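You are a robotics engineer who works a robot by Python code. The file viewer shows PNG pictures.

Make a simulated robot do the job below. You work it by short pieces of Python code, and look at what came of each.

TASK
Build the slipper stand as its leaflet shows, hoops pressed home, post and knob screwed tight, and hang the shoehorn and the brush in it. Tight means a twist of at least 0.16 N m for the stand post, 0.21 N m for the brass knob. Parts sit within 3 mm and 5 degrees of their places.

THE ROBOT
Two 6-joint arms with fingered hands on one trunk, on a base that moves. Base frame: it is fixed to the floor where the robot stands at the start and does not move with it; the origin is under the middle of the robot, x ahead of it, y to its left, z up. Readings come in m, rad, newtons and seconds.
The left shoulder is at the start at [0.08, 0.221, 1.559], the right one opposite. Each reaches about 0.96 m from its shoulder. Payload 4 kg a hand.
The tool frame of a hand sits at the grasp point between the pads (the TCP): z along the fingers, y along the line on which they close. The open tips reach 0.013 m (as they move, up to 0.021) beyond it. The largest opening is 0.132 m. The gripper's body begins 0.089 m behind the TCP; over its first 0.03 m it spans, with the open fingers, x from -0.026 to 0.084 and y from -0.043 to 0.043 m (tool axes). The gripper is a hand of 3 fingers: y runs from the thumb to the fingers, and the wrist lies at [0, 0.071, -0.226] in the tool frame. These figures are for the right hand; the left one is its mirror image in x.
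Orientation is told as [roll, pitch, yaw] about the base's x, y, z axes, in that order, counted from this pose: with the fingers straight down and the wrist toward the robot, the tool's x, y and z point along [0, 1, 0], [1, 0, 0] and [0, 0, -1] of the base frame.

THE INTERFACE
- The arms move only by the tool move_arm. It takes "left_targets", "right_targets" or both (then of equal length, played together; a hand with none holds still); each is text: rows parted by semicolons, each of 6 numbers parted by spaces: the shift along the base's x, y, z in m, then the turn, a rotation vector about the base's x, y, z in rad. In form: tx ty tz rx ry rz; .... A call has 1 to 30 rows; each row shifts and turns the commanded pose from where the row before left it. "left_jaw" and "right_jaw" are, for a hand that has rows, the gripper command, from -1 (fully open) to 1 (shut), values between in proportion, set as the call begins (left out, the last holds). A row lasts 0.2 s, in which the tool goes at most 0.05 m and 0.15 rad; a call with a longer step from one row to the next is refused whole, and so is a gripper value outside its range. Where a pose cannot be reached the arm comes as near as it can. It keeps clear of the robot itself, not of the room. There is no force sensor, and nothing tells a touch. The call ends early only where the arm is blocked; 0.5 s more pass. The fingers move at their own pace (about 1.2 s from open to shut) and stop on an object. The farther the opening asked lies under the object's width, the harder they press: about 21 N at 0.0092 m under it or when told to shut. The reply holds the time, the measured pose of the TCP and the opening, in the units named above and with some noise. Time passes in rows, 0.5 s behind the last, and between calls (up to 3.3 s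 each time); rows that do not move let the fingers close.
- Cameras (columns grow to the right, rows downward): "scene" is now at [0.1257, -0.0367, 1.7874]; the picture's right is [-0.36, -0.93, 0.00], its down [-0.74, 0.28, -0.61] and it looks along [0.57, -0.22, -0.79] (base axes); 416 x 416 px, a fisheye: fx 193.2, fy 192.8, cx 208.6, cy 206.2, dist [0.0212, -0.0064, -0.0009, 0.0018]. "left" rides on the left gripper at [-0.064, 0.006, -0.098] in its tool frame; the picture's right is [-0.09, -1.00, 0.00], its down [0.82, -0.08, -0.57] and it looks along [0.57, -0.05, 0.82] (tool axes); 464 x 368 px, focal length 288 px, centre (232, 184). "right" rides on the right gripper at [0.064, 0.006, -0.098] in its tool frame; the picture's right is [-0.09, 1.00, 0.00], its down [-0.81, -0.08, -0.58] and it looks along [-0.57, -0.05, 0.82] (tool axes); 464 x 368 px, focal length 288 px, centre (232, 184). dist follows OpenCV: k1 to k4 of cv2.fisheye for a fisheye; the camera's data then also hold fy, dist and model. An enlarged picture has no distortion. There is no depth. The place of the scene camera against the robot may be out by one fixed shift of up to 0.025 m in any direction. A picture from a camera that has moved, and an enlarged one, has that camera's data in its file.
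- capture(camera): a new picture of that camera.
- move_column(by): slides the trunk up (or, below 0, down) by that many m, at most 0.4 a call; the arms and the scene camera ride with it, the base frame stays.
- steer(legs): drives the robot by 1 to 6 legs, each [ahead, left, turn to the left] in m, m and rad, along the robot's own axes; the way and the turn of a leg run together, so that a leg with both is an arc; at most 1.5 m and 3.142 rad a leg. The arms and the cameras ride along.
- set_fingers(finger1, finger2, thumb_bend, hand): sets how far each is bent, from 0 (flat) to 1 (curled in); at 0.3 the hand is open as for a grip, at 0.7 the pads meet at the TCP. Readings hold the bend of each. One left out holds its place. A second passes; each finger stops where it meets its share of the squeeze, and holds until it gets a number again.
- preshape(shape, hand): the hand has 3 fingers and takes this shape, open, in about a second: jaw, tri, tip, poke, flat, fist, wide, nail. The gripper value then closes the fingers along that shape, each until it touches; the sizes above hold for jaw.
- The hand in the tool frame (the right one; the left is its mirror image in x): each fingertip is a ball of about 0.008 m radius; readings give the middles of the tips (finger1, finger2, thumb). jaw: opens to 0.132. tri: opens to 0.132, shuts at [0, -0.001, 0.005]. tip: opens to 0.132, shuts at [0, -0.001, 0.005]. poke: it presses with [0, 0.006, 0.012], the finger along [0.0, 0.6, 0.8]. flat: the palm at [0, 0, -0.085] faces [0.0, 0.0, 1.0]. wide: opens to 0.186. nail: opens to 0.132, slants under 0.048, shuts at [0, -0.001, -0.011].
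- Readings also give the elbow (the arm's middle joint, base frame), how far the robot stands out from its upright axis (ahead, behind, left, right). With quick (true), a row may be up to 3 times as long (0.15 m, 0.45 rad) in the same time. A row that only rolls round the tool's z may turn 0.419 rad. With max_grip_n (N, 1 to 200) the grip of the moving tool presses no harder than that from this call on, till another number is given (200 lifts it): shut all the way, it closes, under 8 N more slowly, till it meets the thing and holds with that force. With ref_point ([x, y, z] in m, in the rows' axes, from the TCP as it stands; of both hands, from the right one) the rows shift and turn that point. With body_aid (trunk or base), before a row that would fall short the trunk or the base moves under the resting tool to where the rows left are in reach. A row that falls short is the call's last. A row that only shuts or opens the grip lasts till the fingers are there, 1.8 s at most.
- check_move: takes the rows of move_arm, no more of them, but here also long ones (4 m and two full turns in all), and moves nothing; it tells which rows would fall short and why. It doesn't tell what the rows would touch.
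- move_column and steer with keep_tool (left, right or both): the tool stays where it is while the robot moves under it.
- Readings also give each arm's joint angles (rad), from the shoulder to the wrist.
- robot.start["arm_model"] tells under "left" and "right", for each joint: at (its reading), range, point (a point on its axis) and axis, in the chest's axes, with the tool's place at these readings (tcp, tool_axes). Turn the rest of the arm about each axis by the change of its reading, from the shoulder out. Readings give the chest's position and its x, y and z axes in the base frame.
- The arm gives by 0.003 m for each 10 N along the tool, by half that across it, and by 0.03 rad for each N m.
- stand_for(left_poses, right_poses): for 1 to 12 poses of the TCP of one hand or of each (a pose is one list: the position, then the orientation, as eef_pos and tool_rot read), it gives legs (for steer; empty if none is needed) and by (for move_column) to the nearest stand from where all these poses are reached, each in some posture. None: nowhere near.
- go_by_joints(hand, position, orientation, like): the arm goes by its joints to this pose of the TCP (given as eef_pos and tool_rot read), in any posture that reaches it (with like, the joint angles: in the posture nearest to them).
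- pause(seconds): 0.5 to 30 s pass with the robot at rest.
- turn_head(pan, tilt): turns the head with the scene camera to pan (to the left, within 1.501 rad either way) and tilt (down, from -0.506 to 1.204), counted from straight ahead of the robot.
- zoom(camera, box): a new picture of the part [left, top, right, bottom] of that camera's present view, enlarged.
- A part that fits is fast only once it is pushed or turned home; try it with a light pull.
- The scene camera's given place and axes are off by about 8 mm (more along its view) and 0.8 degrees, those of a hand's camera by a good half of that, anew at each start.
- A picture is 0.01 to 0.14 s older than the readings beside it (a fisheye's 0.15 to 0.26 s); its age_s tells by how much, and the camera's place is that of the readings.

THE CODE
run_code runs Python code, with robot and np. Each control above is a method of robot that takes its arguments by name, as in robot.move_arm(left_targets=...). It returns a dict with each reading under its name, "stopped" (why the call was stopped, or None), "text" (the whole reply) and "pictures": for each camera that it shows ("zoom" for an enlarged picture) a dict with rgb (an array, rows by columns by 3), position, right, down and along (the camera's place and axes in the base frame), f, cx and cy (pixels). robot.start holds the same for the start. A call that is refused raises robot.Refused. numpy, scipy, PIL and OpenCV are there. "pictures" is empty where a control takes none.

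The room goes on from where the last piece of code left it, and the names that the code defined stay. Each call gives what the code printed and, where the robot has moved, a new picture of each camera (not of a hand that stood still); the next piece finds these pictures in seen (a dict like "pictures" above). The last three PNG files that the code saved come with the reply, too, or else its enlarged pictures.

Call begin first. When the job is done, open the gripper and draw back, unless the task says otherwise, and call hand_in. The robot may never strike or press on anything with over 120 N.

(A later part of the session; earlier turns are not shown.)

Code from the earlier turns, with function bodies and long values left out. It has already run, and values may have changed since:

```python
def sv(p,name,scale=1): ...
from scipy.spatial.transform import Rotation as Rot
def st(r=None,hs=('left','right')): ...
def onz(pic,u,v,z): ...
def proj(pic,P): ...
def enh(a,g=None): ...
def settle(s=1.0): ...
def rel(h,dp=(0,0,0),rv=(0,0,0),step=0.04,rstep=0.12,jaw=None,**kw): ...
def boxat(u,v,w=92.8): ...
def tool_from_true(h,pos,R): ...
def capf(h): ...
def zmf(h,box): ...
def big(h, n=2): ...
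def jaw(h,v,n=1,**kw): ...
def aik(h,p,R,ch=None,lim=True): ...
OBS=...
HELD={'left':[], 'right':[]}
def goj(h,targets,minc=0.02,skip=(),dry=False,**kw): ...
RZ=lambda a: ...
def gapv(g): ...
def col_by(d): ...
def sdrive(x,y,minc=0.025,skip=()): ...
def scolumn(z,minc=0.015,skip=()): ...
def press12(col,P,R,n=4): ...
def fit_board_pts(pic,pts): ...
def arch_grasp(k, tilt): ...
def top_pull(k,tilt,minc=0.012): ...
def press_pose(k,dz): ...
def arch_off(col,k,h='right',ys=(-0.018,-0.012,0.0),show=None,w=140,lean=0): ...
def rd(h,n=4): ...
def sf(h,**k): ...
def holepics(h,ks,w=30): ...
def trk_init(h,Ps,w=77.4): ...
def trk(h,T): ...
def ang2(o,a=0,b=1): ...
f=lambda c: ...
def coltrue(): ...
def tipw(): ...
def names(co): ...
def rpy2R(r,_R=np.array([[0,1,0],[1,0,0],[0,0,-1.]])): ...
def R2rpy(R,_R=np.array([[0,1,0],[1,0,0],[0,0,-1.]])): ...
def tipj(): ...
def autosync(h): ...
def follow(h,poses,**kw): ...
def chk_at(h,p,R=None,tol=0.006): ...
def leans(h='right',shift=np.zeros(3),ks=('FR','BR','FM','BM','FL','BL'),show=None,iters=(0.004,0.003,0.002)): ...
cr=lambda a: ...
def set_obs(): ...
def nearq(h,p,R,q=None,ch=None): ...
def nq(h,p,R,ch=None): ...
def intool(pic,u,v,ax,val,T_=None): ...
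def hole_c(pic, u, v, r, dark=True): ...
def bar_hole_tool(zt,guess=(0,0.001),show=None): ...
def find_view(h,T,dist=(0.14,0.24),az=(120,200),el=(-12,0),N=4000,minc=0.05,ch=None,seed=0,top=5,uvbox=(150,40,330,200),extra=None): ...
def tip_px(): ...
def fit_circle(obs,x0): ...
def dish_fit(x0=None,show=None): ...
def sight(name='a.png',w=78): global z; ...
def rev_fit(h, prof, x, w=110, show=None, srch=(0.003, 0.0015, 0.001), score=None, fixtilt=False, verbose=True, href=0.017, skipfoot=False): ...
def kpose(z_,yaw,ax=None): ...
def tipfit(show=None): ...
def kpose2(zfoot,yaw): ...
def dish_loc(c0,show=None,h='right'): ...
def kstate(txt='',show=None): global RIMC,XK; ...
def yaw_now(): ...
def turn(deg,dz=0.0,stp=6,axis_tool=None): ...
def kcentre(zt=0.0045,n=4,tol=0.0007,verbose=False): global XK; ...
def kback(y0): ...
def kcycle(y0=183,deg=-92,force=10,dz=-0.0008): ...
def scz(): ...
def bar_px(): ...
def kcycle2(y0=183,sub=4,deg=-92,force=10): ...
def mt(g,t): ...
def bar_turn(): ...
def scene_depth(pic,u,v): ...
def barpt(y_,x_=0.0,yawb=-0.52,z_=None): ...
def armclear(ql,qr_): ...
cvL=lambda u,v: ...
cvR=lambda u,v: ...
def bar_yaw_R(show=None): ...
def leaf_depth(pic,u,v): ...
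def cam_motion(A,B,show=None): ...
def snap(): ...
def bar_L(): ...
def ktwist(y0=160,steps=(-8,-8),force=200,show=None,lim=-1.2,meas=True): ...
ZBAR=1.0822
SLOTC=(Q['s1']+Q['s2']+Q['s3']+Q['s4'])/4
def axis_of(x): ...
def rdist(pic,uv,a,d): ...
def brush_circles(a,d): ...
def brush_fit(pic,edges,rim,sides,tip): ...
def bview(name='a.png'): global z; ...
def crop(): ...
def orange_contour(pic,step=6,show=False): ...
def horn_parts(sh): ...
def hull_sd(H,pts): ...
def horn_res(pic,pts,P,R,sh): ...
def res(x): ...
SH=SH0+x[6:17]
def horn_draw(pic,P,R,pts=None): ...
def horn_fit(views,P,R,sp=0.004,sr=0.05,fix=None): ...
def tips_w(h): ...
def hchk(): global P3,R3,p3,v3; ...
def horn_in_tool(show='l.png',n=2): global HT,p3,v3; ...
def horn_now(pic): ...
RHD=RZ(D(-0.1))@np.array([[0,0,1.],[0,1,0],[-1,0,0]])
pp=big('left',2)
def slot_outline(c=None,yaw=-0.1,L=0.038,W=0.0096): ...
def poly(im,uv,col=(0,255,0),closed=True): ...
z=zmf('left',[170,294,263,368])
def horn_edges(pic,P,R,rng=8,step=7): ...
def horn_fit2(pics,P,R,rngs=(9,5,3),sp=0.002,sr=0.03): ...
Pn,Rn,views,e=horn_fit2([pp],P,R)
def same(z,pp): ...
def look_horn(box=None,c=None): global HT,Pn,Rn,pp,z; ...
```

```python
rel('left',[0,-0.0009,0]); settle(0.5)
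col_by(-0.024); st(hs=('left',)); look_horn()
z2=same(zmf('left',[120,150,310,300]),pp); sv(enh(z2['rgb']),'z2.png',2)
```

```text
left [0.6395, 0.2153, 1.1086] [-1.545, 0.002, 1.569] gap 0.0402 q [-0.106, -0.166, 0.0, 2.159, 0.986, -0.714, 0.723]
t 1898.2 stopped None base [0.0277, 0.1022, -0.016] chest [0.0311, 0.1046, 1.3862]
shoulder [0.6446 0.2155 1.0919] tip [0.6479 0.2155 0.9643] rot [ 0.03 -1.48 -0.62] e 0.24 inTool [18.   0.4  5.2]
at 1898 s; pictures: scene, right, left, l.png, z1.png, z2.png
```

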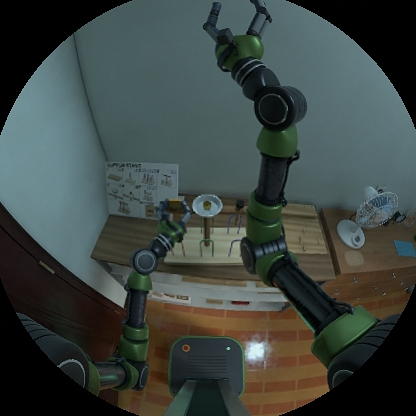

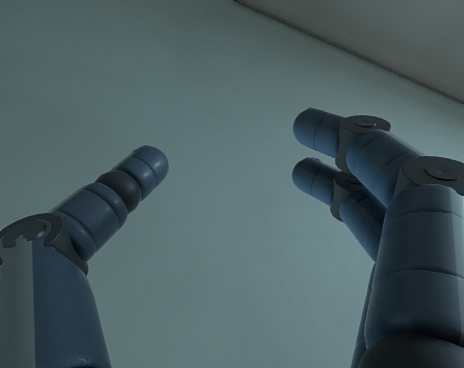

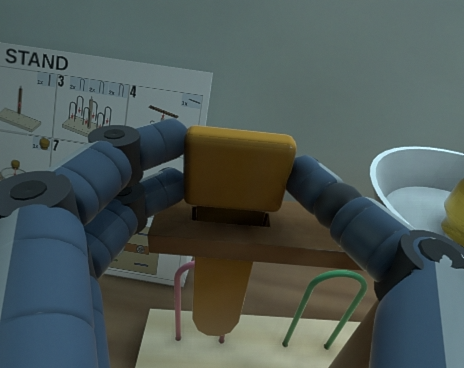

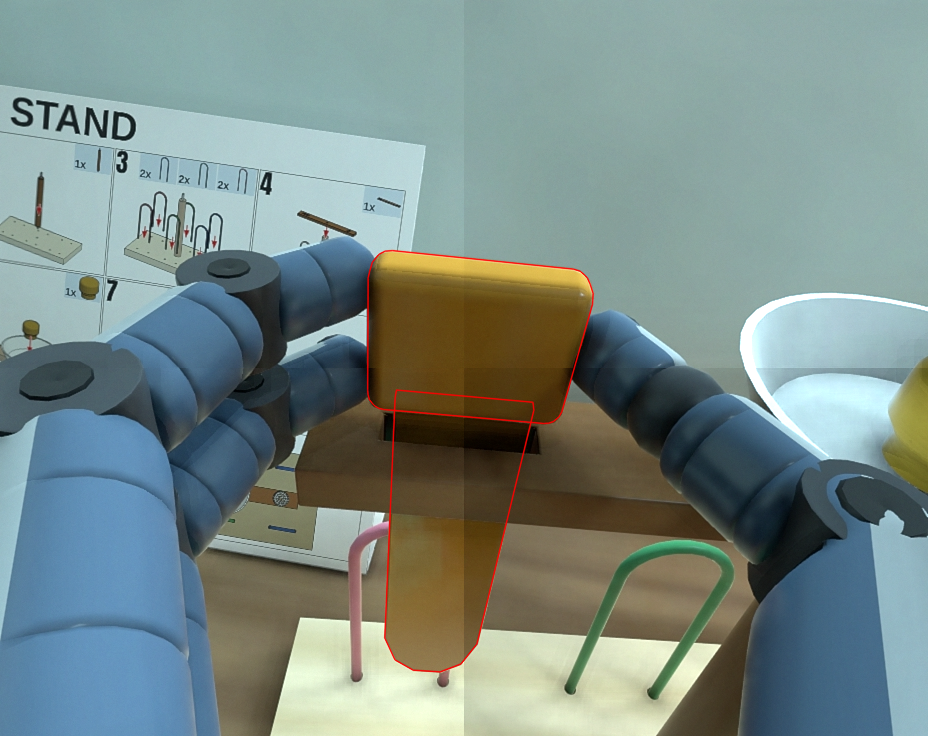

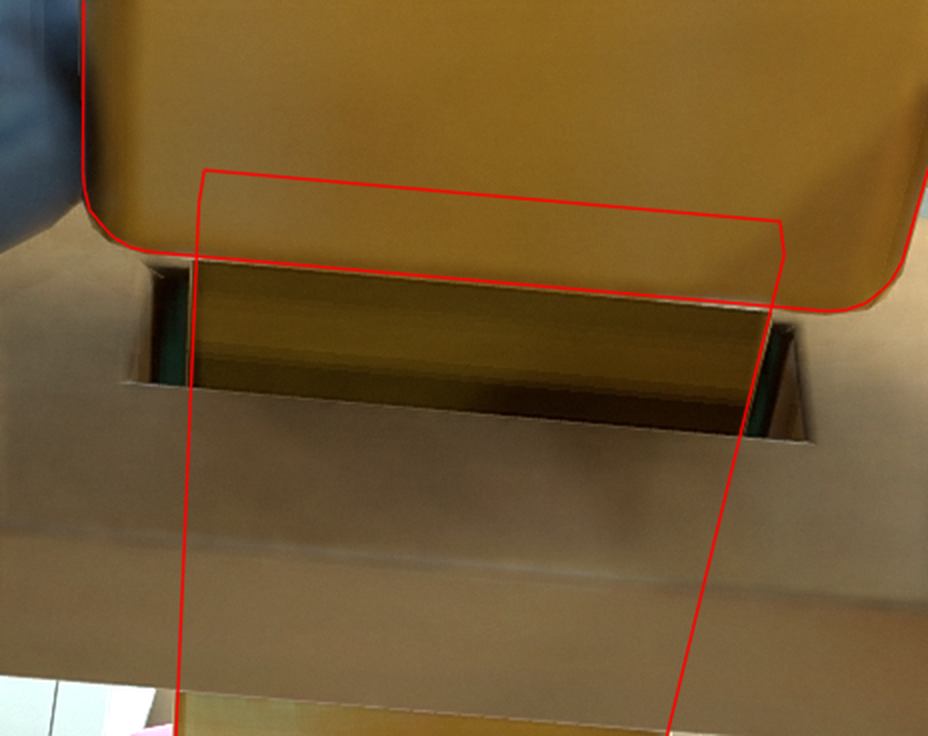

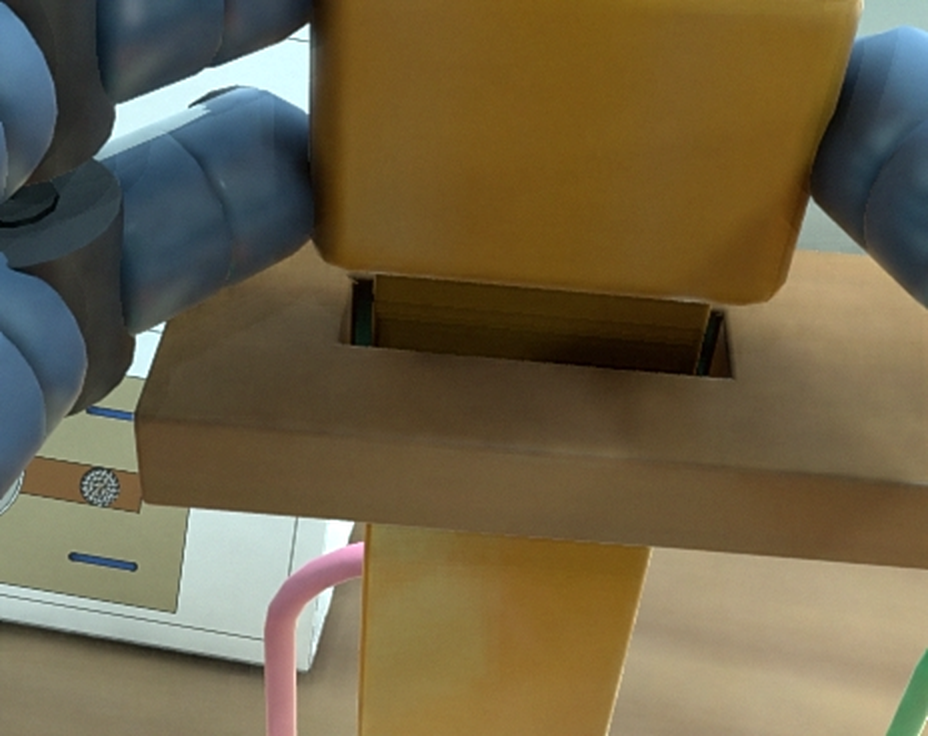

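```python
for zz in (ZBAR+0.002,ZBAR,ZBAR-0.002):
    sc=np.array([onz(z,u/2,v/2,zz) for u,v in((146,264),(798,323),(812,443),(126,383))]); print(round(zz,4),np.round(sc.mean(0),4),'L %.4f %.4f W %.4f %.4f'%(np.linalg.norm(sc[0]-sc[1]),np.linalg.norm(sc[2]-sc[3]),np.linalg.norm(sc[0]-sc[3]),np.linalg.norm(sc[1]-sc[2])))
    print('  blade at that height',np.round(Pn+Rn[:,0]*(Pn[2]-zz),4))
print(tips_w('left'))
```

```text
1.0842 [0.644  0.2156 1.0842] L 0.0376 0.0373 W 0.0097 0.0097
  blade at that height [0.6448 0.2155 1.0842]
1.0822 [0.6462 0.2154 1.0822] L 0.0384 0.0381 W 0.0099 0.0099
  blade at that height [0.6448 0.2155 1.0822]
1.0802 [0.6483 0.2152 1.0802] L 0.0392 0.0389 W 0.0101 0.0101
  blade at that height [0.6449 0.2155 1.0802]
[[0.6451 0.2441 1.1205]
 [0.6446 0.243  1.0966]
 [0.6431 0.1883 1.108 ]]
at 1898 s; pictures: none, as the robot has not moved
```

```python
col_by(-0.0045); st(hs=('left',)); look_horn()
sv(horn_draw(pp,Pn,Rn),'a.png')
jaw('left',gapv(0.052),n=2); settle(1.0); st(hs=('left',))
pq=big('left',2); 
Pr,Rr,views,e=horn_fit2([pq],Pn+[0,0,-0.004],Rn,rngs=(14,8,4),sp=0.004)
print('shoulder',Pr,'tip',Pr+Rr@[SH[9],0,0],'rot',np.round(np.degrees(Rot.from_matrix(Rr@RHD.T).as_rotvec()),2),'e',round(e,2))
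sv(horn_draw(pq,Pr,Rr),'b.png'); z2=same(zmf('left',[120,130,330,296]),pq); sv(enh(z2['rgb']),'c.png',2)
```

```text
left [0.6408, 0.2148, 1.1048] [-1.545, 0.002, 1.569] gap 0.0402 q [-0.108, -0.162, 0.0, 2.162, 0.979, -0.716, 0.73]
t 1899.7 stopped None base [0.0277, 0.1022, -0.016] chest [0.0299, 0.1041, 1.3797]
shoulder [0.6437 0.2166 1.0879] tip [0.6465 0.2169 0.9603] rot [ 0.14 -1.27 -0.24] e 0.26 inTool [18.   0.4  5.3]
left [0.6408, 0.2148, 1.1049] [-1.545, 0.002, 1.569] gap 0.0513 q [-0.108, -0.162, 0.0, 2.162, 0.979, -0.716, 0.73]
t 1902.1 stopped None base [0.0277, 0.1022, -0.016] chest [0.0299, 0.1041, 1.3797]
shoulder [0.6442 0.2167 1.0849] tip [0.6445 0.2168 0.9572] rot [ 0.06 -0.13 -0.16] e 0.27
at 1902 s; pictures: scene, right, left, a.png, b.png, c.png
```

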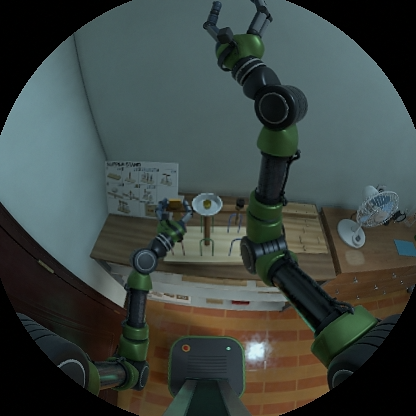

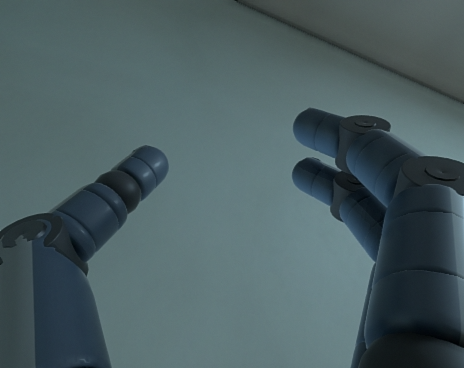

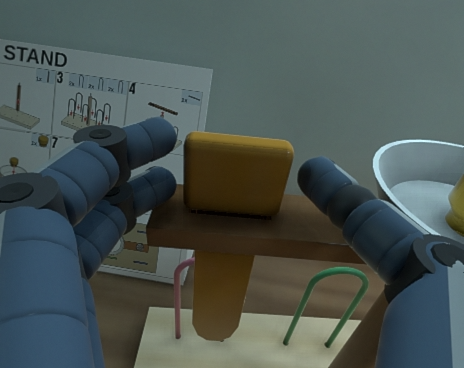

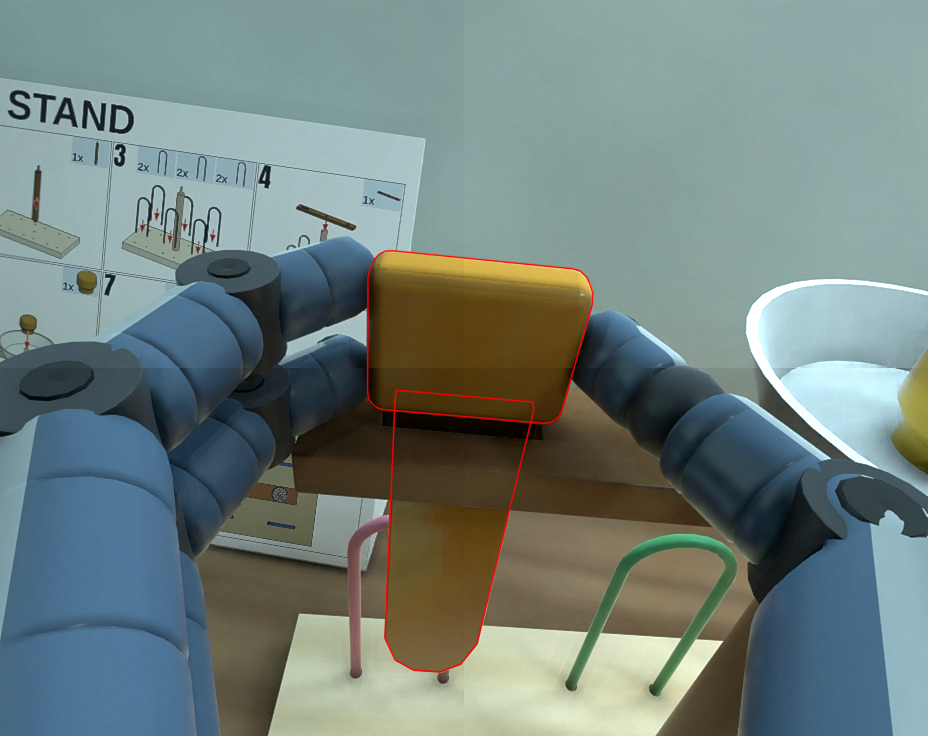

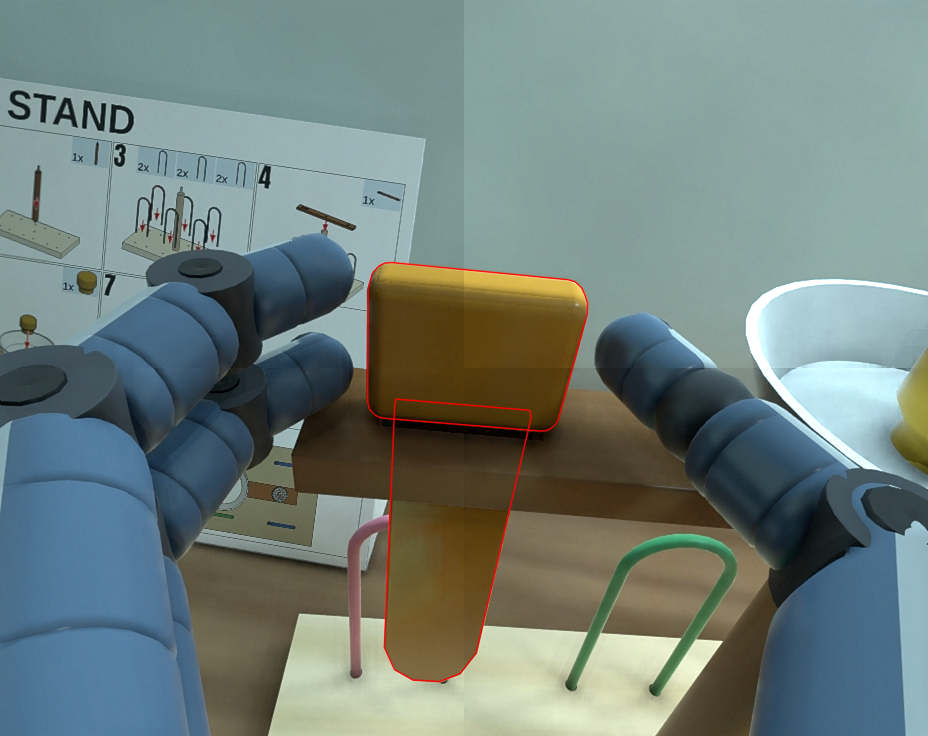

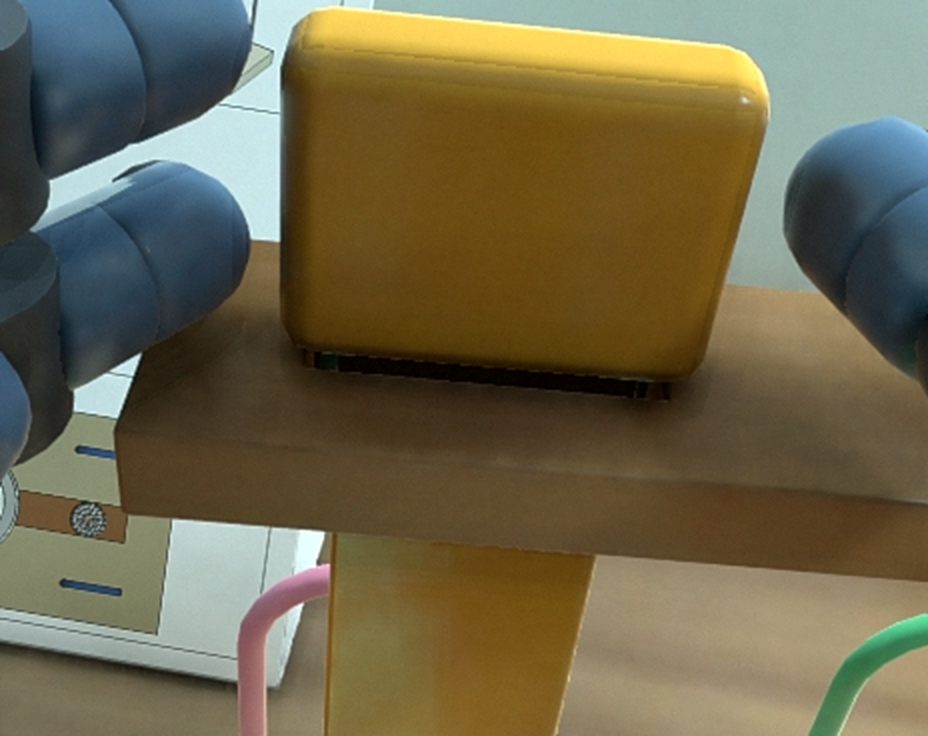

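```python
HELD['left']=[]
col_by(0.006)
rel('left',[-0.03,0.002,0.0],step=0.008); rel('left',[-0.05,0.005,0.02],step=0.02); settle(0.6); st(hs=('left',))
OBS['horn']=([SLOTC[0]-0.008,SLOTC[1]-0.026,0.95],[SLOTC[0]+0.012,SLOTC[1]+0.024,1.121],False)
pq2=big('left',2); Pr2,Rr2,views,e=horn_fit2([pq2],Pr,Rr,rngs=(12,6,3),sp=0.004)
print('shoulder',Pr2,'tip',Pr2+Rr2@[SH[9],0,0],'rot',np.round(np.degrees(Rot.from_matrix(Rr2@RHD.T).as_rotvec()),2),'e',round(e,2))
sv(horn_draw(pq2,Pr2,Rr2),'b.png')
```

```text
left [0.5585, 0.2224, 1.1296] [-1.545, 0.002, 1.569] gap 0.0513 q [-0.117, -0.374, 0.0, 2.395, 0.949, -0.721, 0.763]
t 1906.4 stopped None base [0.0277, 0.1022, -0.016] chest [0.0293, 0.1052, 1.3845]
shoulder [0.6462 0.2155 1.0845] tip [0.6466 0.2156 0.9569] rot [ 0.04 -0.21 -0.27] e 0.25
at 1906 s; pictures: scene, right, left, b.png
```

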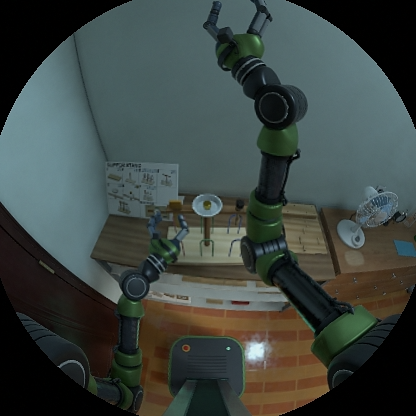

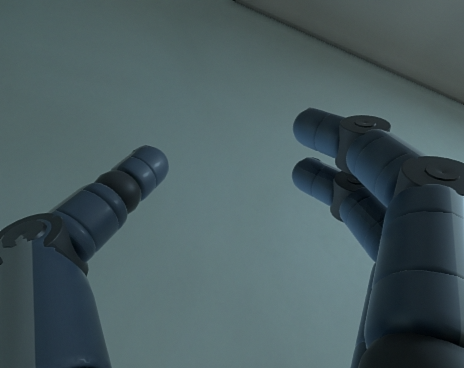

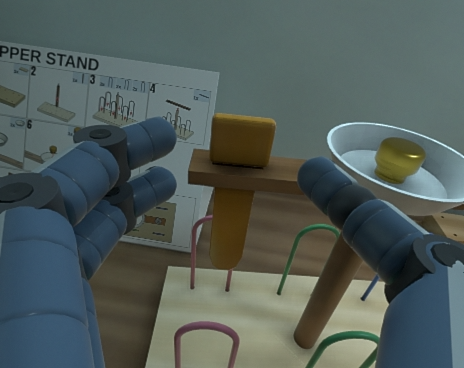

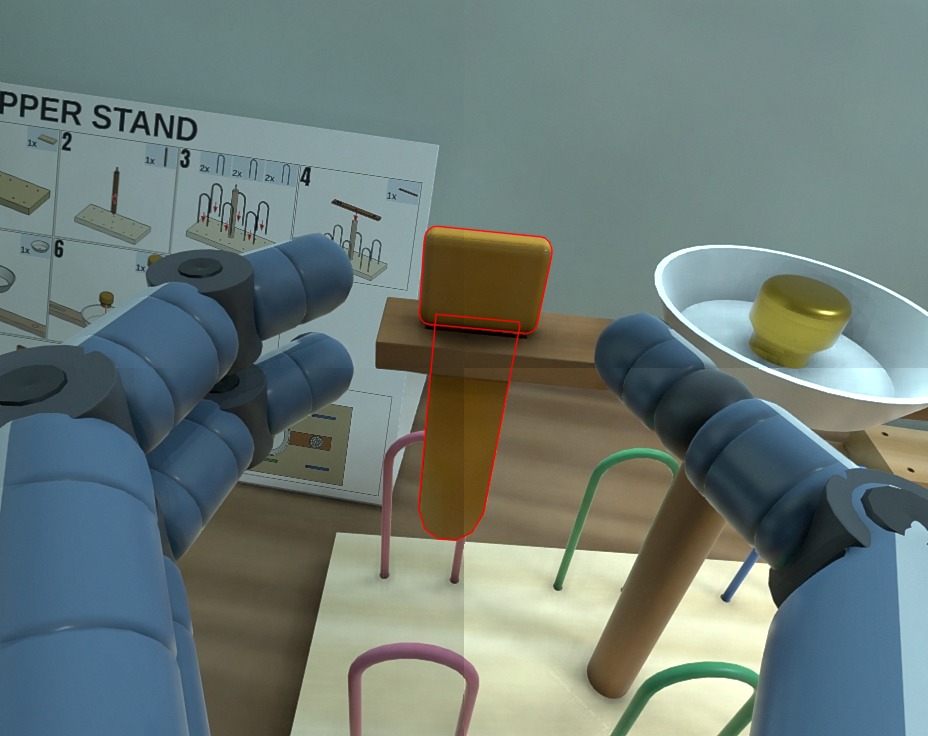

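```python
print(scolumn(1.582)); jaw('left',-1,n=2,max_grip_n=200); st(hs=('left',))
s_=robot.capture(camera='scene')['pictures']['scene']; sv(s_,'s.png',2)
# aim the left camera at the leaflet
def look_from(h,cp_,T,uv=(232,110),up=np.array([0,0,1.])):
    dw=np.array(T)-cp_; dw/=np.linalg.norm(dw); dc=np.array([(uv[0]-232)/287.5,(uv[1]-184)/287.5,1]); dc/=np.linalg.norm(dc)
    Rc=Rot.align_vectors([dw,-up],[dc,[0,1,0]],weights=[np.inf,1])[0].as_matrix()
    return tool_from_true(h,np.array(cp_),Rc)
pL,RL=look_from('left',np.array([0.53,0.33,1.25]),[0.86,0.45,0.95],uv=(232,150)); print(pL,np.round(RL,2))
goj('left',[(pL,RL)],minc=0.04,dry=True)
```

```text
sim {'l:dish': 0.058, 'l:horn': 0.069, 'l:bar': 0.072, 'l:knob': 0.102}
True
left [0.5599, 0.2234, 1.3272] [-1.545, 0.002, 1.569] gap 0.1311 q [-0.119, -0.374, 0.0, 2.395, 0.948, -0.719, 0.764]
t 1911.0 stopped None base [0.0277, 0.1022, -0.016] chest [0.0315, 0.1058, 1.5831]
[0.607  0.3556 1.1664] [[-0.23 -0.32  0.92]
 [ 0.03  0.94  0.33]
 [-0.97  0.1  -0.21]]
left 8 rows {'horn': 0.047, 'bar': 0.072, 'dish': 0.124, 'knob': 0.149} [ 0.09 -0.31  2.01  0.88 -0.57  0.72]
at 1911 s; pictures: scene, right, left, s.png
```

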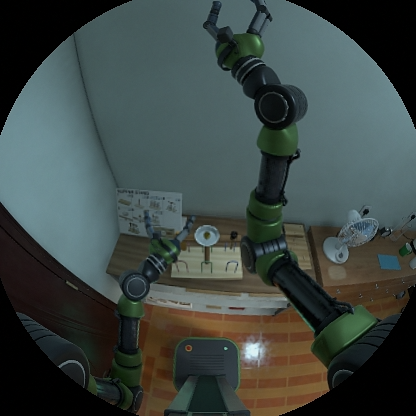

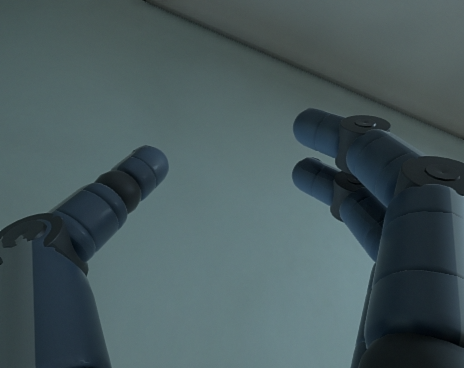

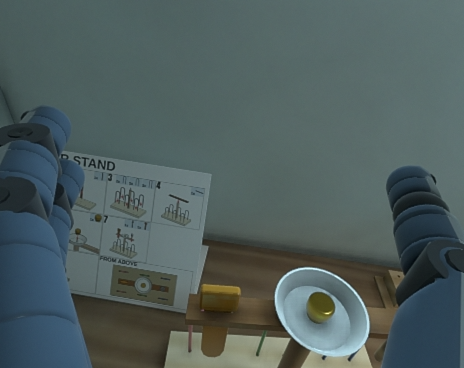

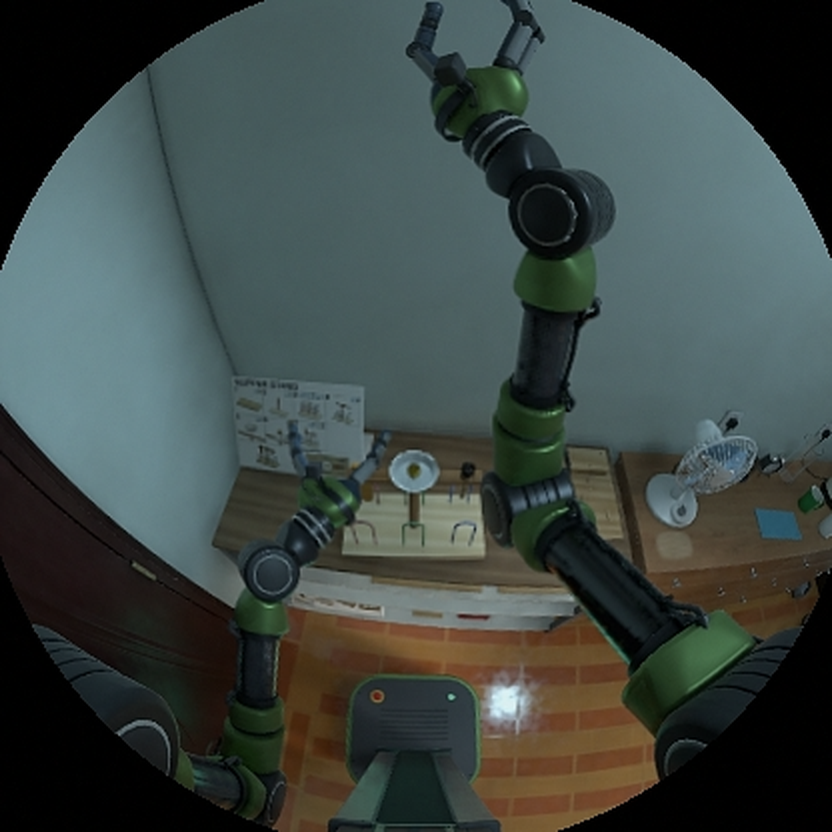

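```python
pL,RL=look_from('left',np.array([0.52,0.36,1.31]),[0.86,0.50,0.95],uv=(232,170))
r=goj('left',[(pL,RL)],minc=0.07); settle(0.6)
pl=big('left',3); sv(enh(pl['rgb']),'leaf.png')
```

```text
left 7 rows {'horn': 0.115, 'bar': 0.141, 'arm': 0.17, 'dish': 0.173} [ 0.19 -0.31  2.19  0.77 -0.72  0.88]
at 1913 s; pictures: scene, left, leaf.png
```

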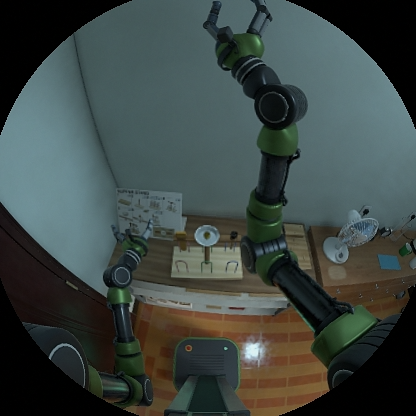

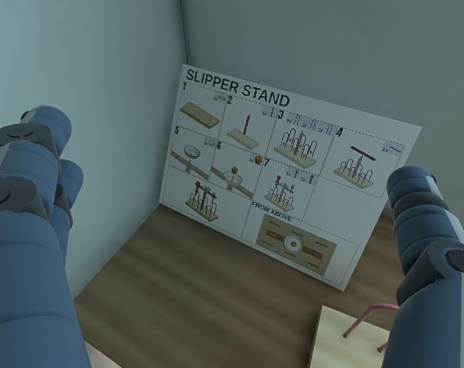

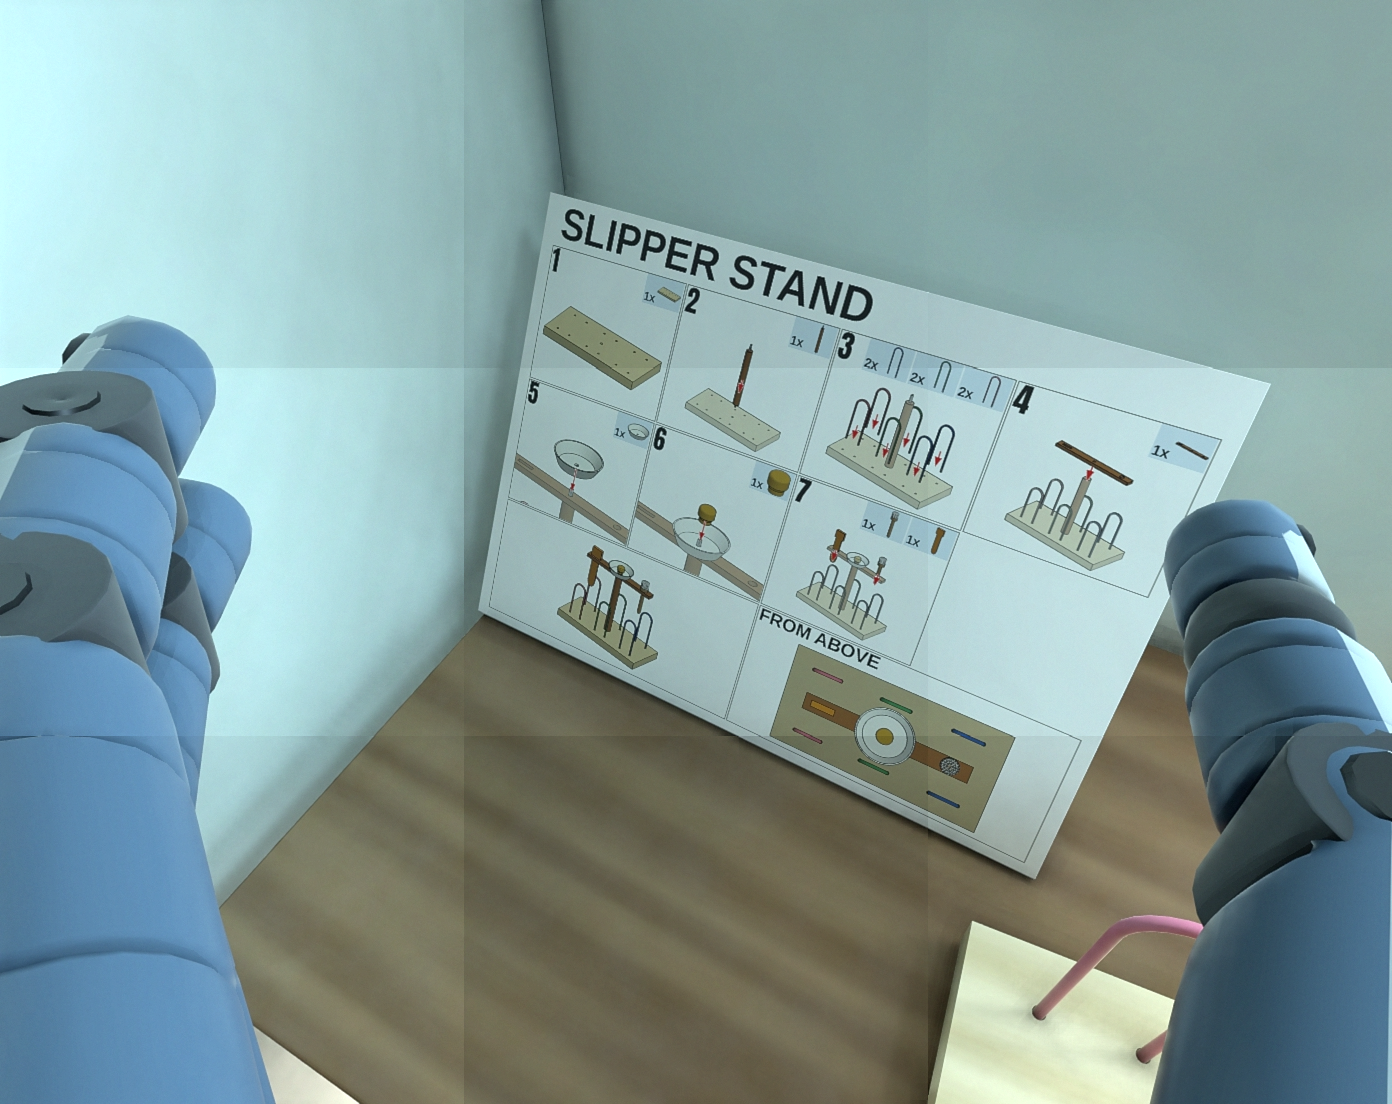

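```python
pV,RV=look_from('left',np.array([0.62,0.16,1.42]),[0.64,0.12,1.0],uv=(232,150),up=np.array([1.,0,0])); print(pV,np.round(RV,2))
print([np.round(q,2) for q in aik('left',pV,RV)])
goj('left',[(pV,RV)],minc=0.07,dry=True)
```

```text
[0.6146 0.1467 1.3044] [[-0.85  0.09  0.52]
 [ 0.06  1.   -0.08]
 [-0.52 -0.04 -0.85]]
[array([-0.21,  0.36,  0.  ,  2.13,  0.67, -1.78,  1.9 ]), array([-0.21,  0.36,  0.  ,  2.13, -2.48,  1.78, -1.24])]
left 12 rows {'horn': 0.104, 'arm': 0.124, 'dish': 0.138, 'bar': 0.14} [-0.21  0.36  2.13  0.67 -1.78  1.9 ]
at 1913 s; pictures: none, as the robot has not moved
```

```python
r=goj('left',[(pV,RV)],minc=0.07); settle(0.7)
pt_=big('left',3); sv(enh(pt_['rgb']),'top.png')
```

```text
left 12 rows {'horn': 0.104, 'arm': 0.124, 'dish': 0.138, 'bar': 0.14} [-0.21  0.36  2.13  0.67 -1.78  1.9 ]
at 1917 s; pictures: scene, left, top.png
```

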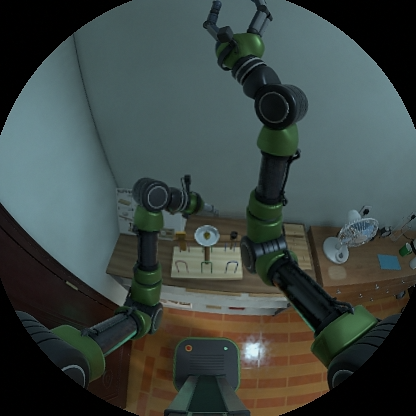

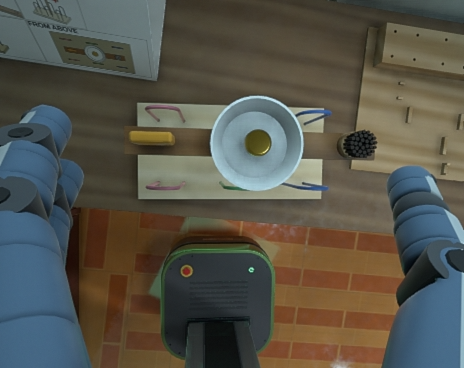

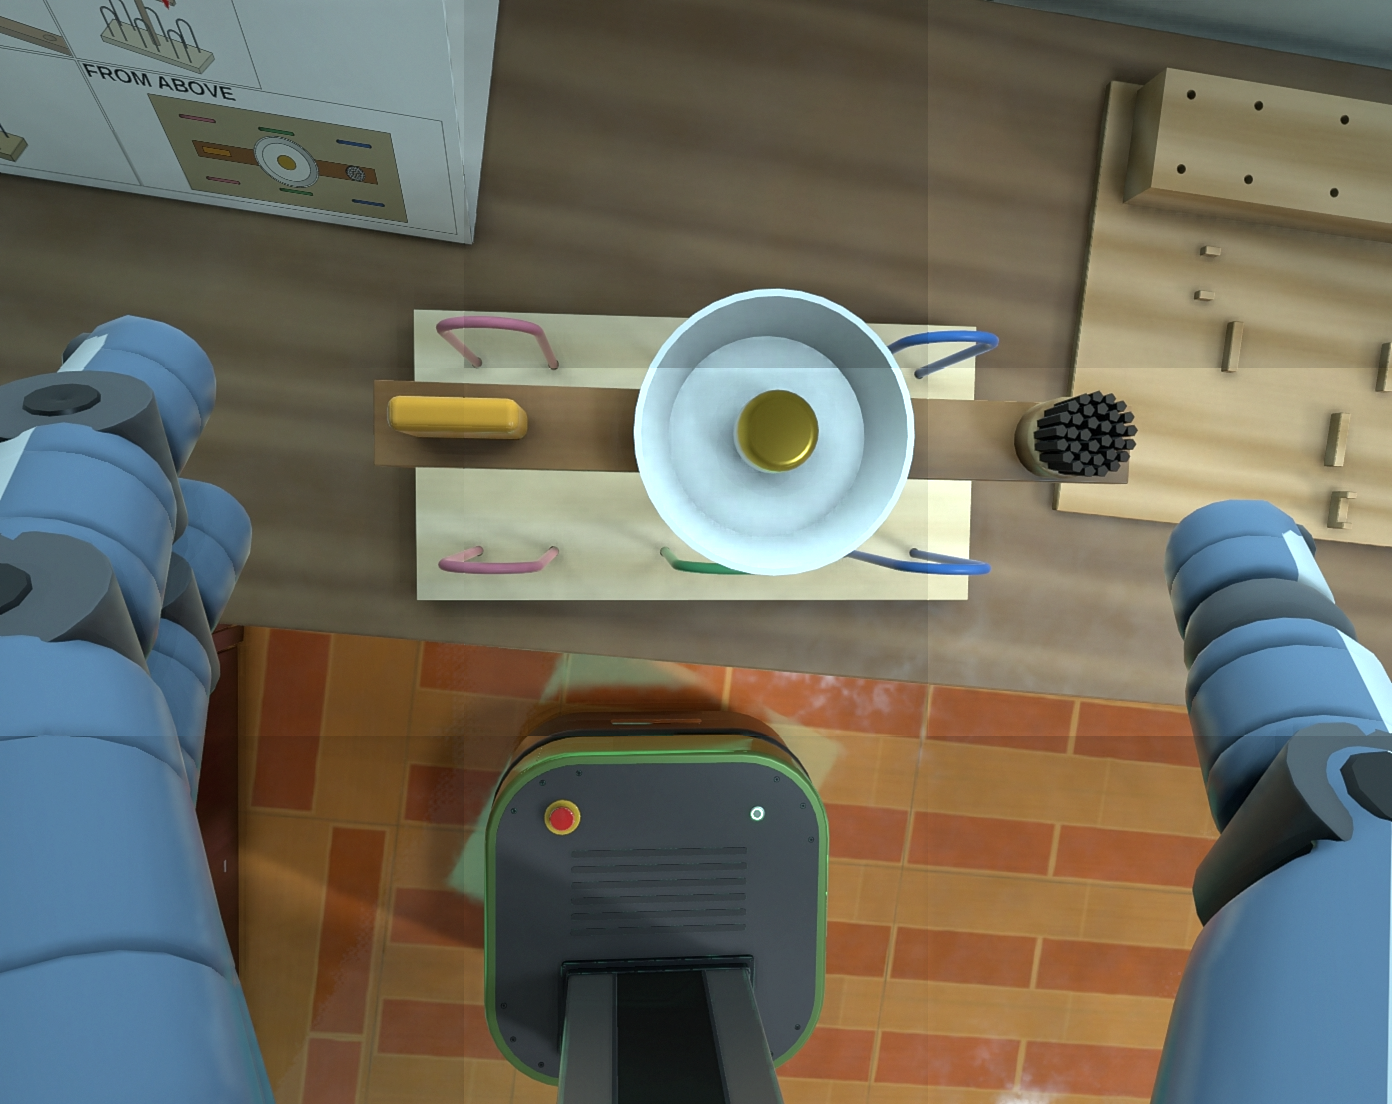

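```python
ims=[]; zz_={}
for nm,yy in(('horn',0.216),('brush',-0.017)):
    p_,R_=look_from('left',np.array([0.645,yy,1.385]),[0.645,yy,1.0],uv=(232,150),up=np.array([1.,0,0]))
    r=goj('left',[(p_,R_)],minc=0.05)
    if r is False: continue
    settle(0.7); pc=capf('left'); u,v=proj(pc,[0.645,yy,ZBAR]); z=same(zmf('left',boxat(u,v,93)),pc); zz_[nm]=z
    sv(enh(z['rgb']),nm+'.png',2); print(nm,pc['position'])
```

```text
left 4 rows {'horn': 0.139, 'knob': 0.142, 'arm': 0.144, 'dish': 0.146} [-0.08  0.36  2.05  0.68 -1.85  1.77]
horn [0.6461 0.2158 1.3871]
left 9 rows {'arm': 0.015, 'brush': 0.131, 'horn': 0.133, 'knob': 0.141} [-0.56  0.52  1.76  0.38 -1.58  2.  ]
NOT MOVED
at 1919 s; pictures: scene, left, horn.png
```

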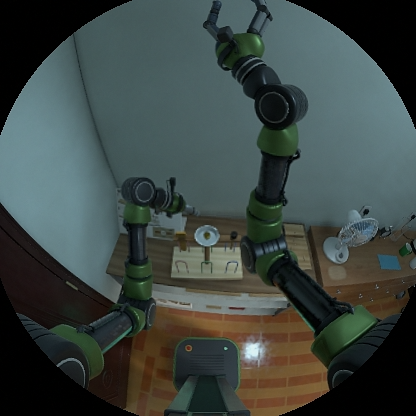

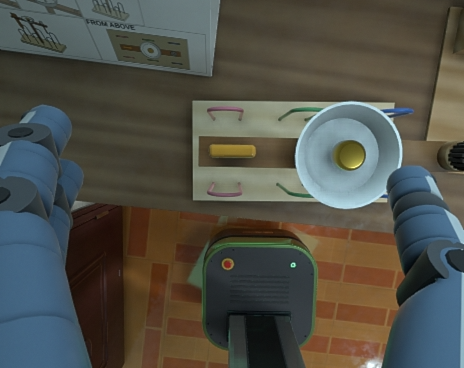

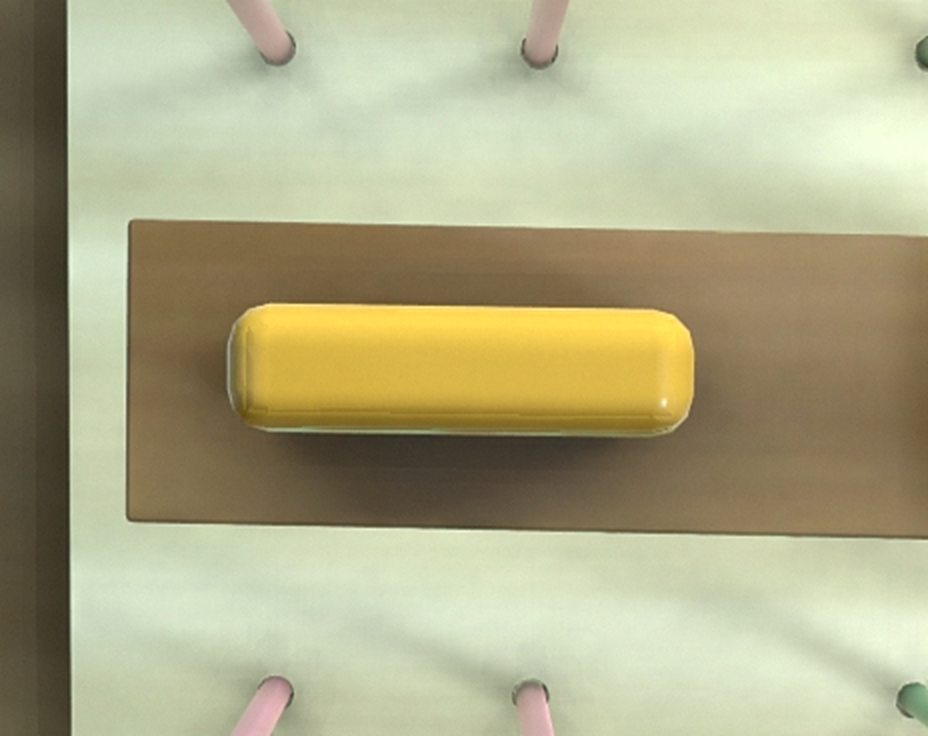

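```python
z=zz_['horn']
hc=onz(z,461/2,371/2,ZBAR+0.032); e1=onz(z,130/2,220/2,ZBAR); e2=onz(z,128/2,521/2,ZBAR); print('head centre from bar end mid (mm)',np.round((hc-(e1+e2)/2)*1000,1))
print(sdrive(0.028,0.102-0.233)); settle(0.7)
pc=capf('left'); u,v=proj(pc,[0.645,-0.017,ZBAR]); z=same(zmf('left',boxat(u,v,93)),pc); zz_['brush']=z; sv(enh(z['rgb']),'brush.png',2); print(pc['position'])
```

```text
head centre from bar end mid (mm) [  0.2 -35.2  32. ]
sim {'l:brush': 0.137, 'l:horn': 0.138, 'l:knob': 0.145, 'l:dish': 0.151}
True
[ 0.6463 -0.0181  1.3867]
at 1922 s; pictures: scene, right, left, brush.png
```

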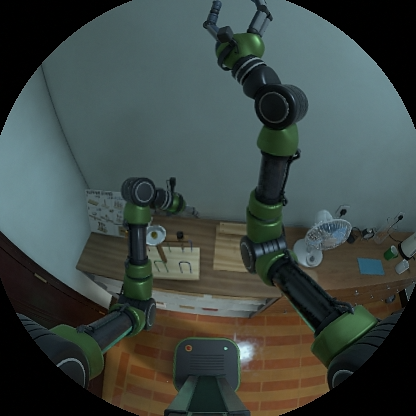

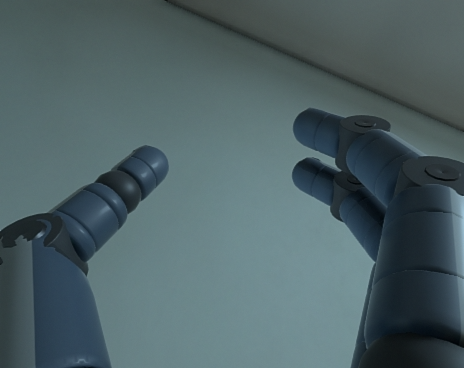

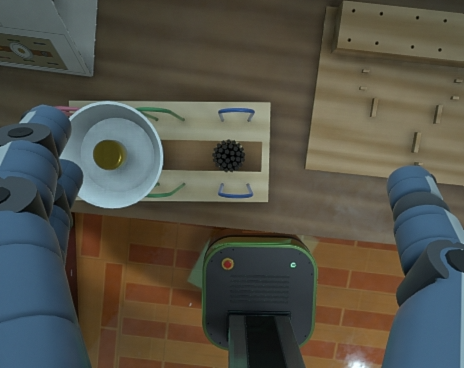

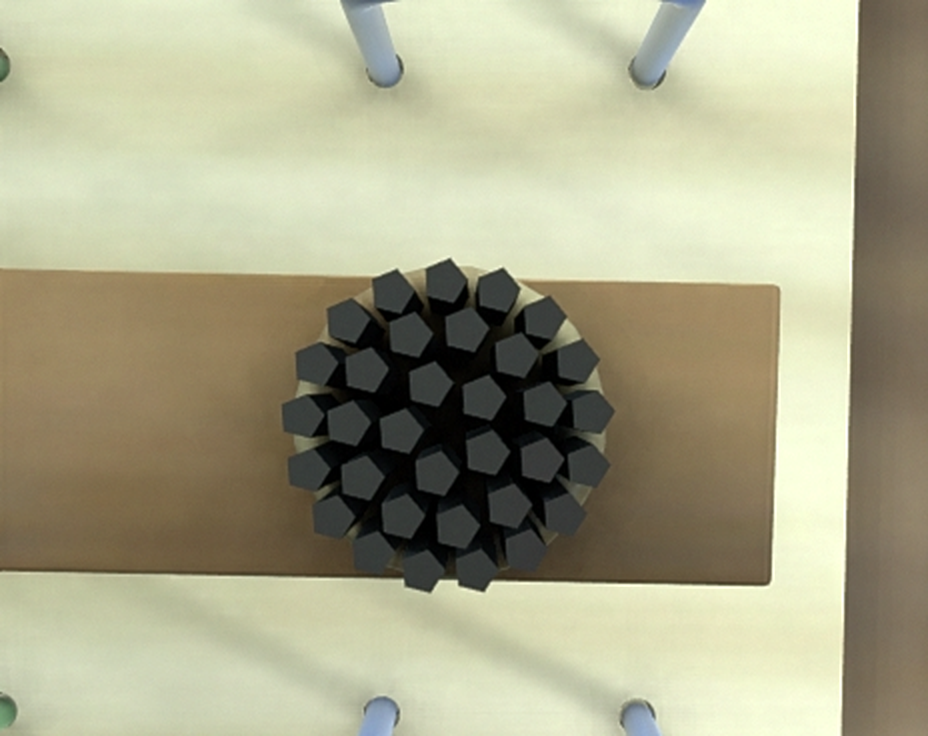

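```python
print(sdrive(-0.17,-0.10)); settle(0.6)
pF,RF=look_from('left',np.array([0.30,0.10,1.16]),[0.64,0.10,0.96],uv=(232,170)); print(pF)
r=goj('left',[(pF,RF)],minc=0.06); settle(0.7); st()
pf=big('left',3); sv(enh(pf['rgb']),'front.png')
```

```text
sim {'l:brush': 0.145, 'l:knob': 0.147, 'l:dish': 0.152, 'l:post': 0.16}
True
[0.3989 0.0977 1.0985]
left 18 rows {'dish': 0.103, 'knob': 0.137, 'brush': 0.137, 'bar': 0.143} [ 0.2  -0.28  1.63  1.7  -0.89 -0.36]
left [0.4007, 0.0964, 1.0959] [-1.602, -0.106, 1.573] gap 0.1311 q [0.204, -0.281, 0.0, 1.623, 1.703, -0.895, -0.363]
right [0.4298, -0.1478, 1.8972] [2.794, -0.269, -2.052] gap 0.0542 q [-0.265, 0.897, 0.0, 2.114, 0.579, -0.906, 0.309]
t 1930.6 stopped None base [-0.1621, -0.1052, -0.019] chest [-0.1593, -0.1002, 1.5831]
at 1931 s; pictures: scene, right, left, front.png
```

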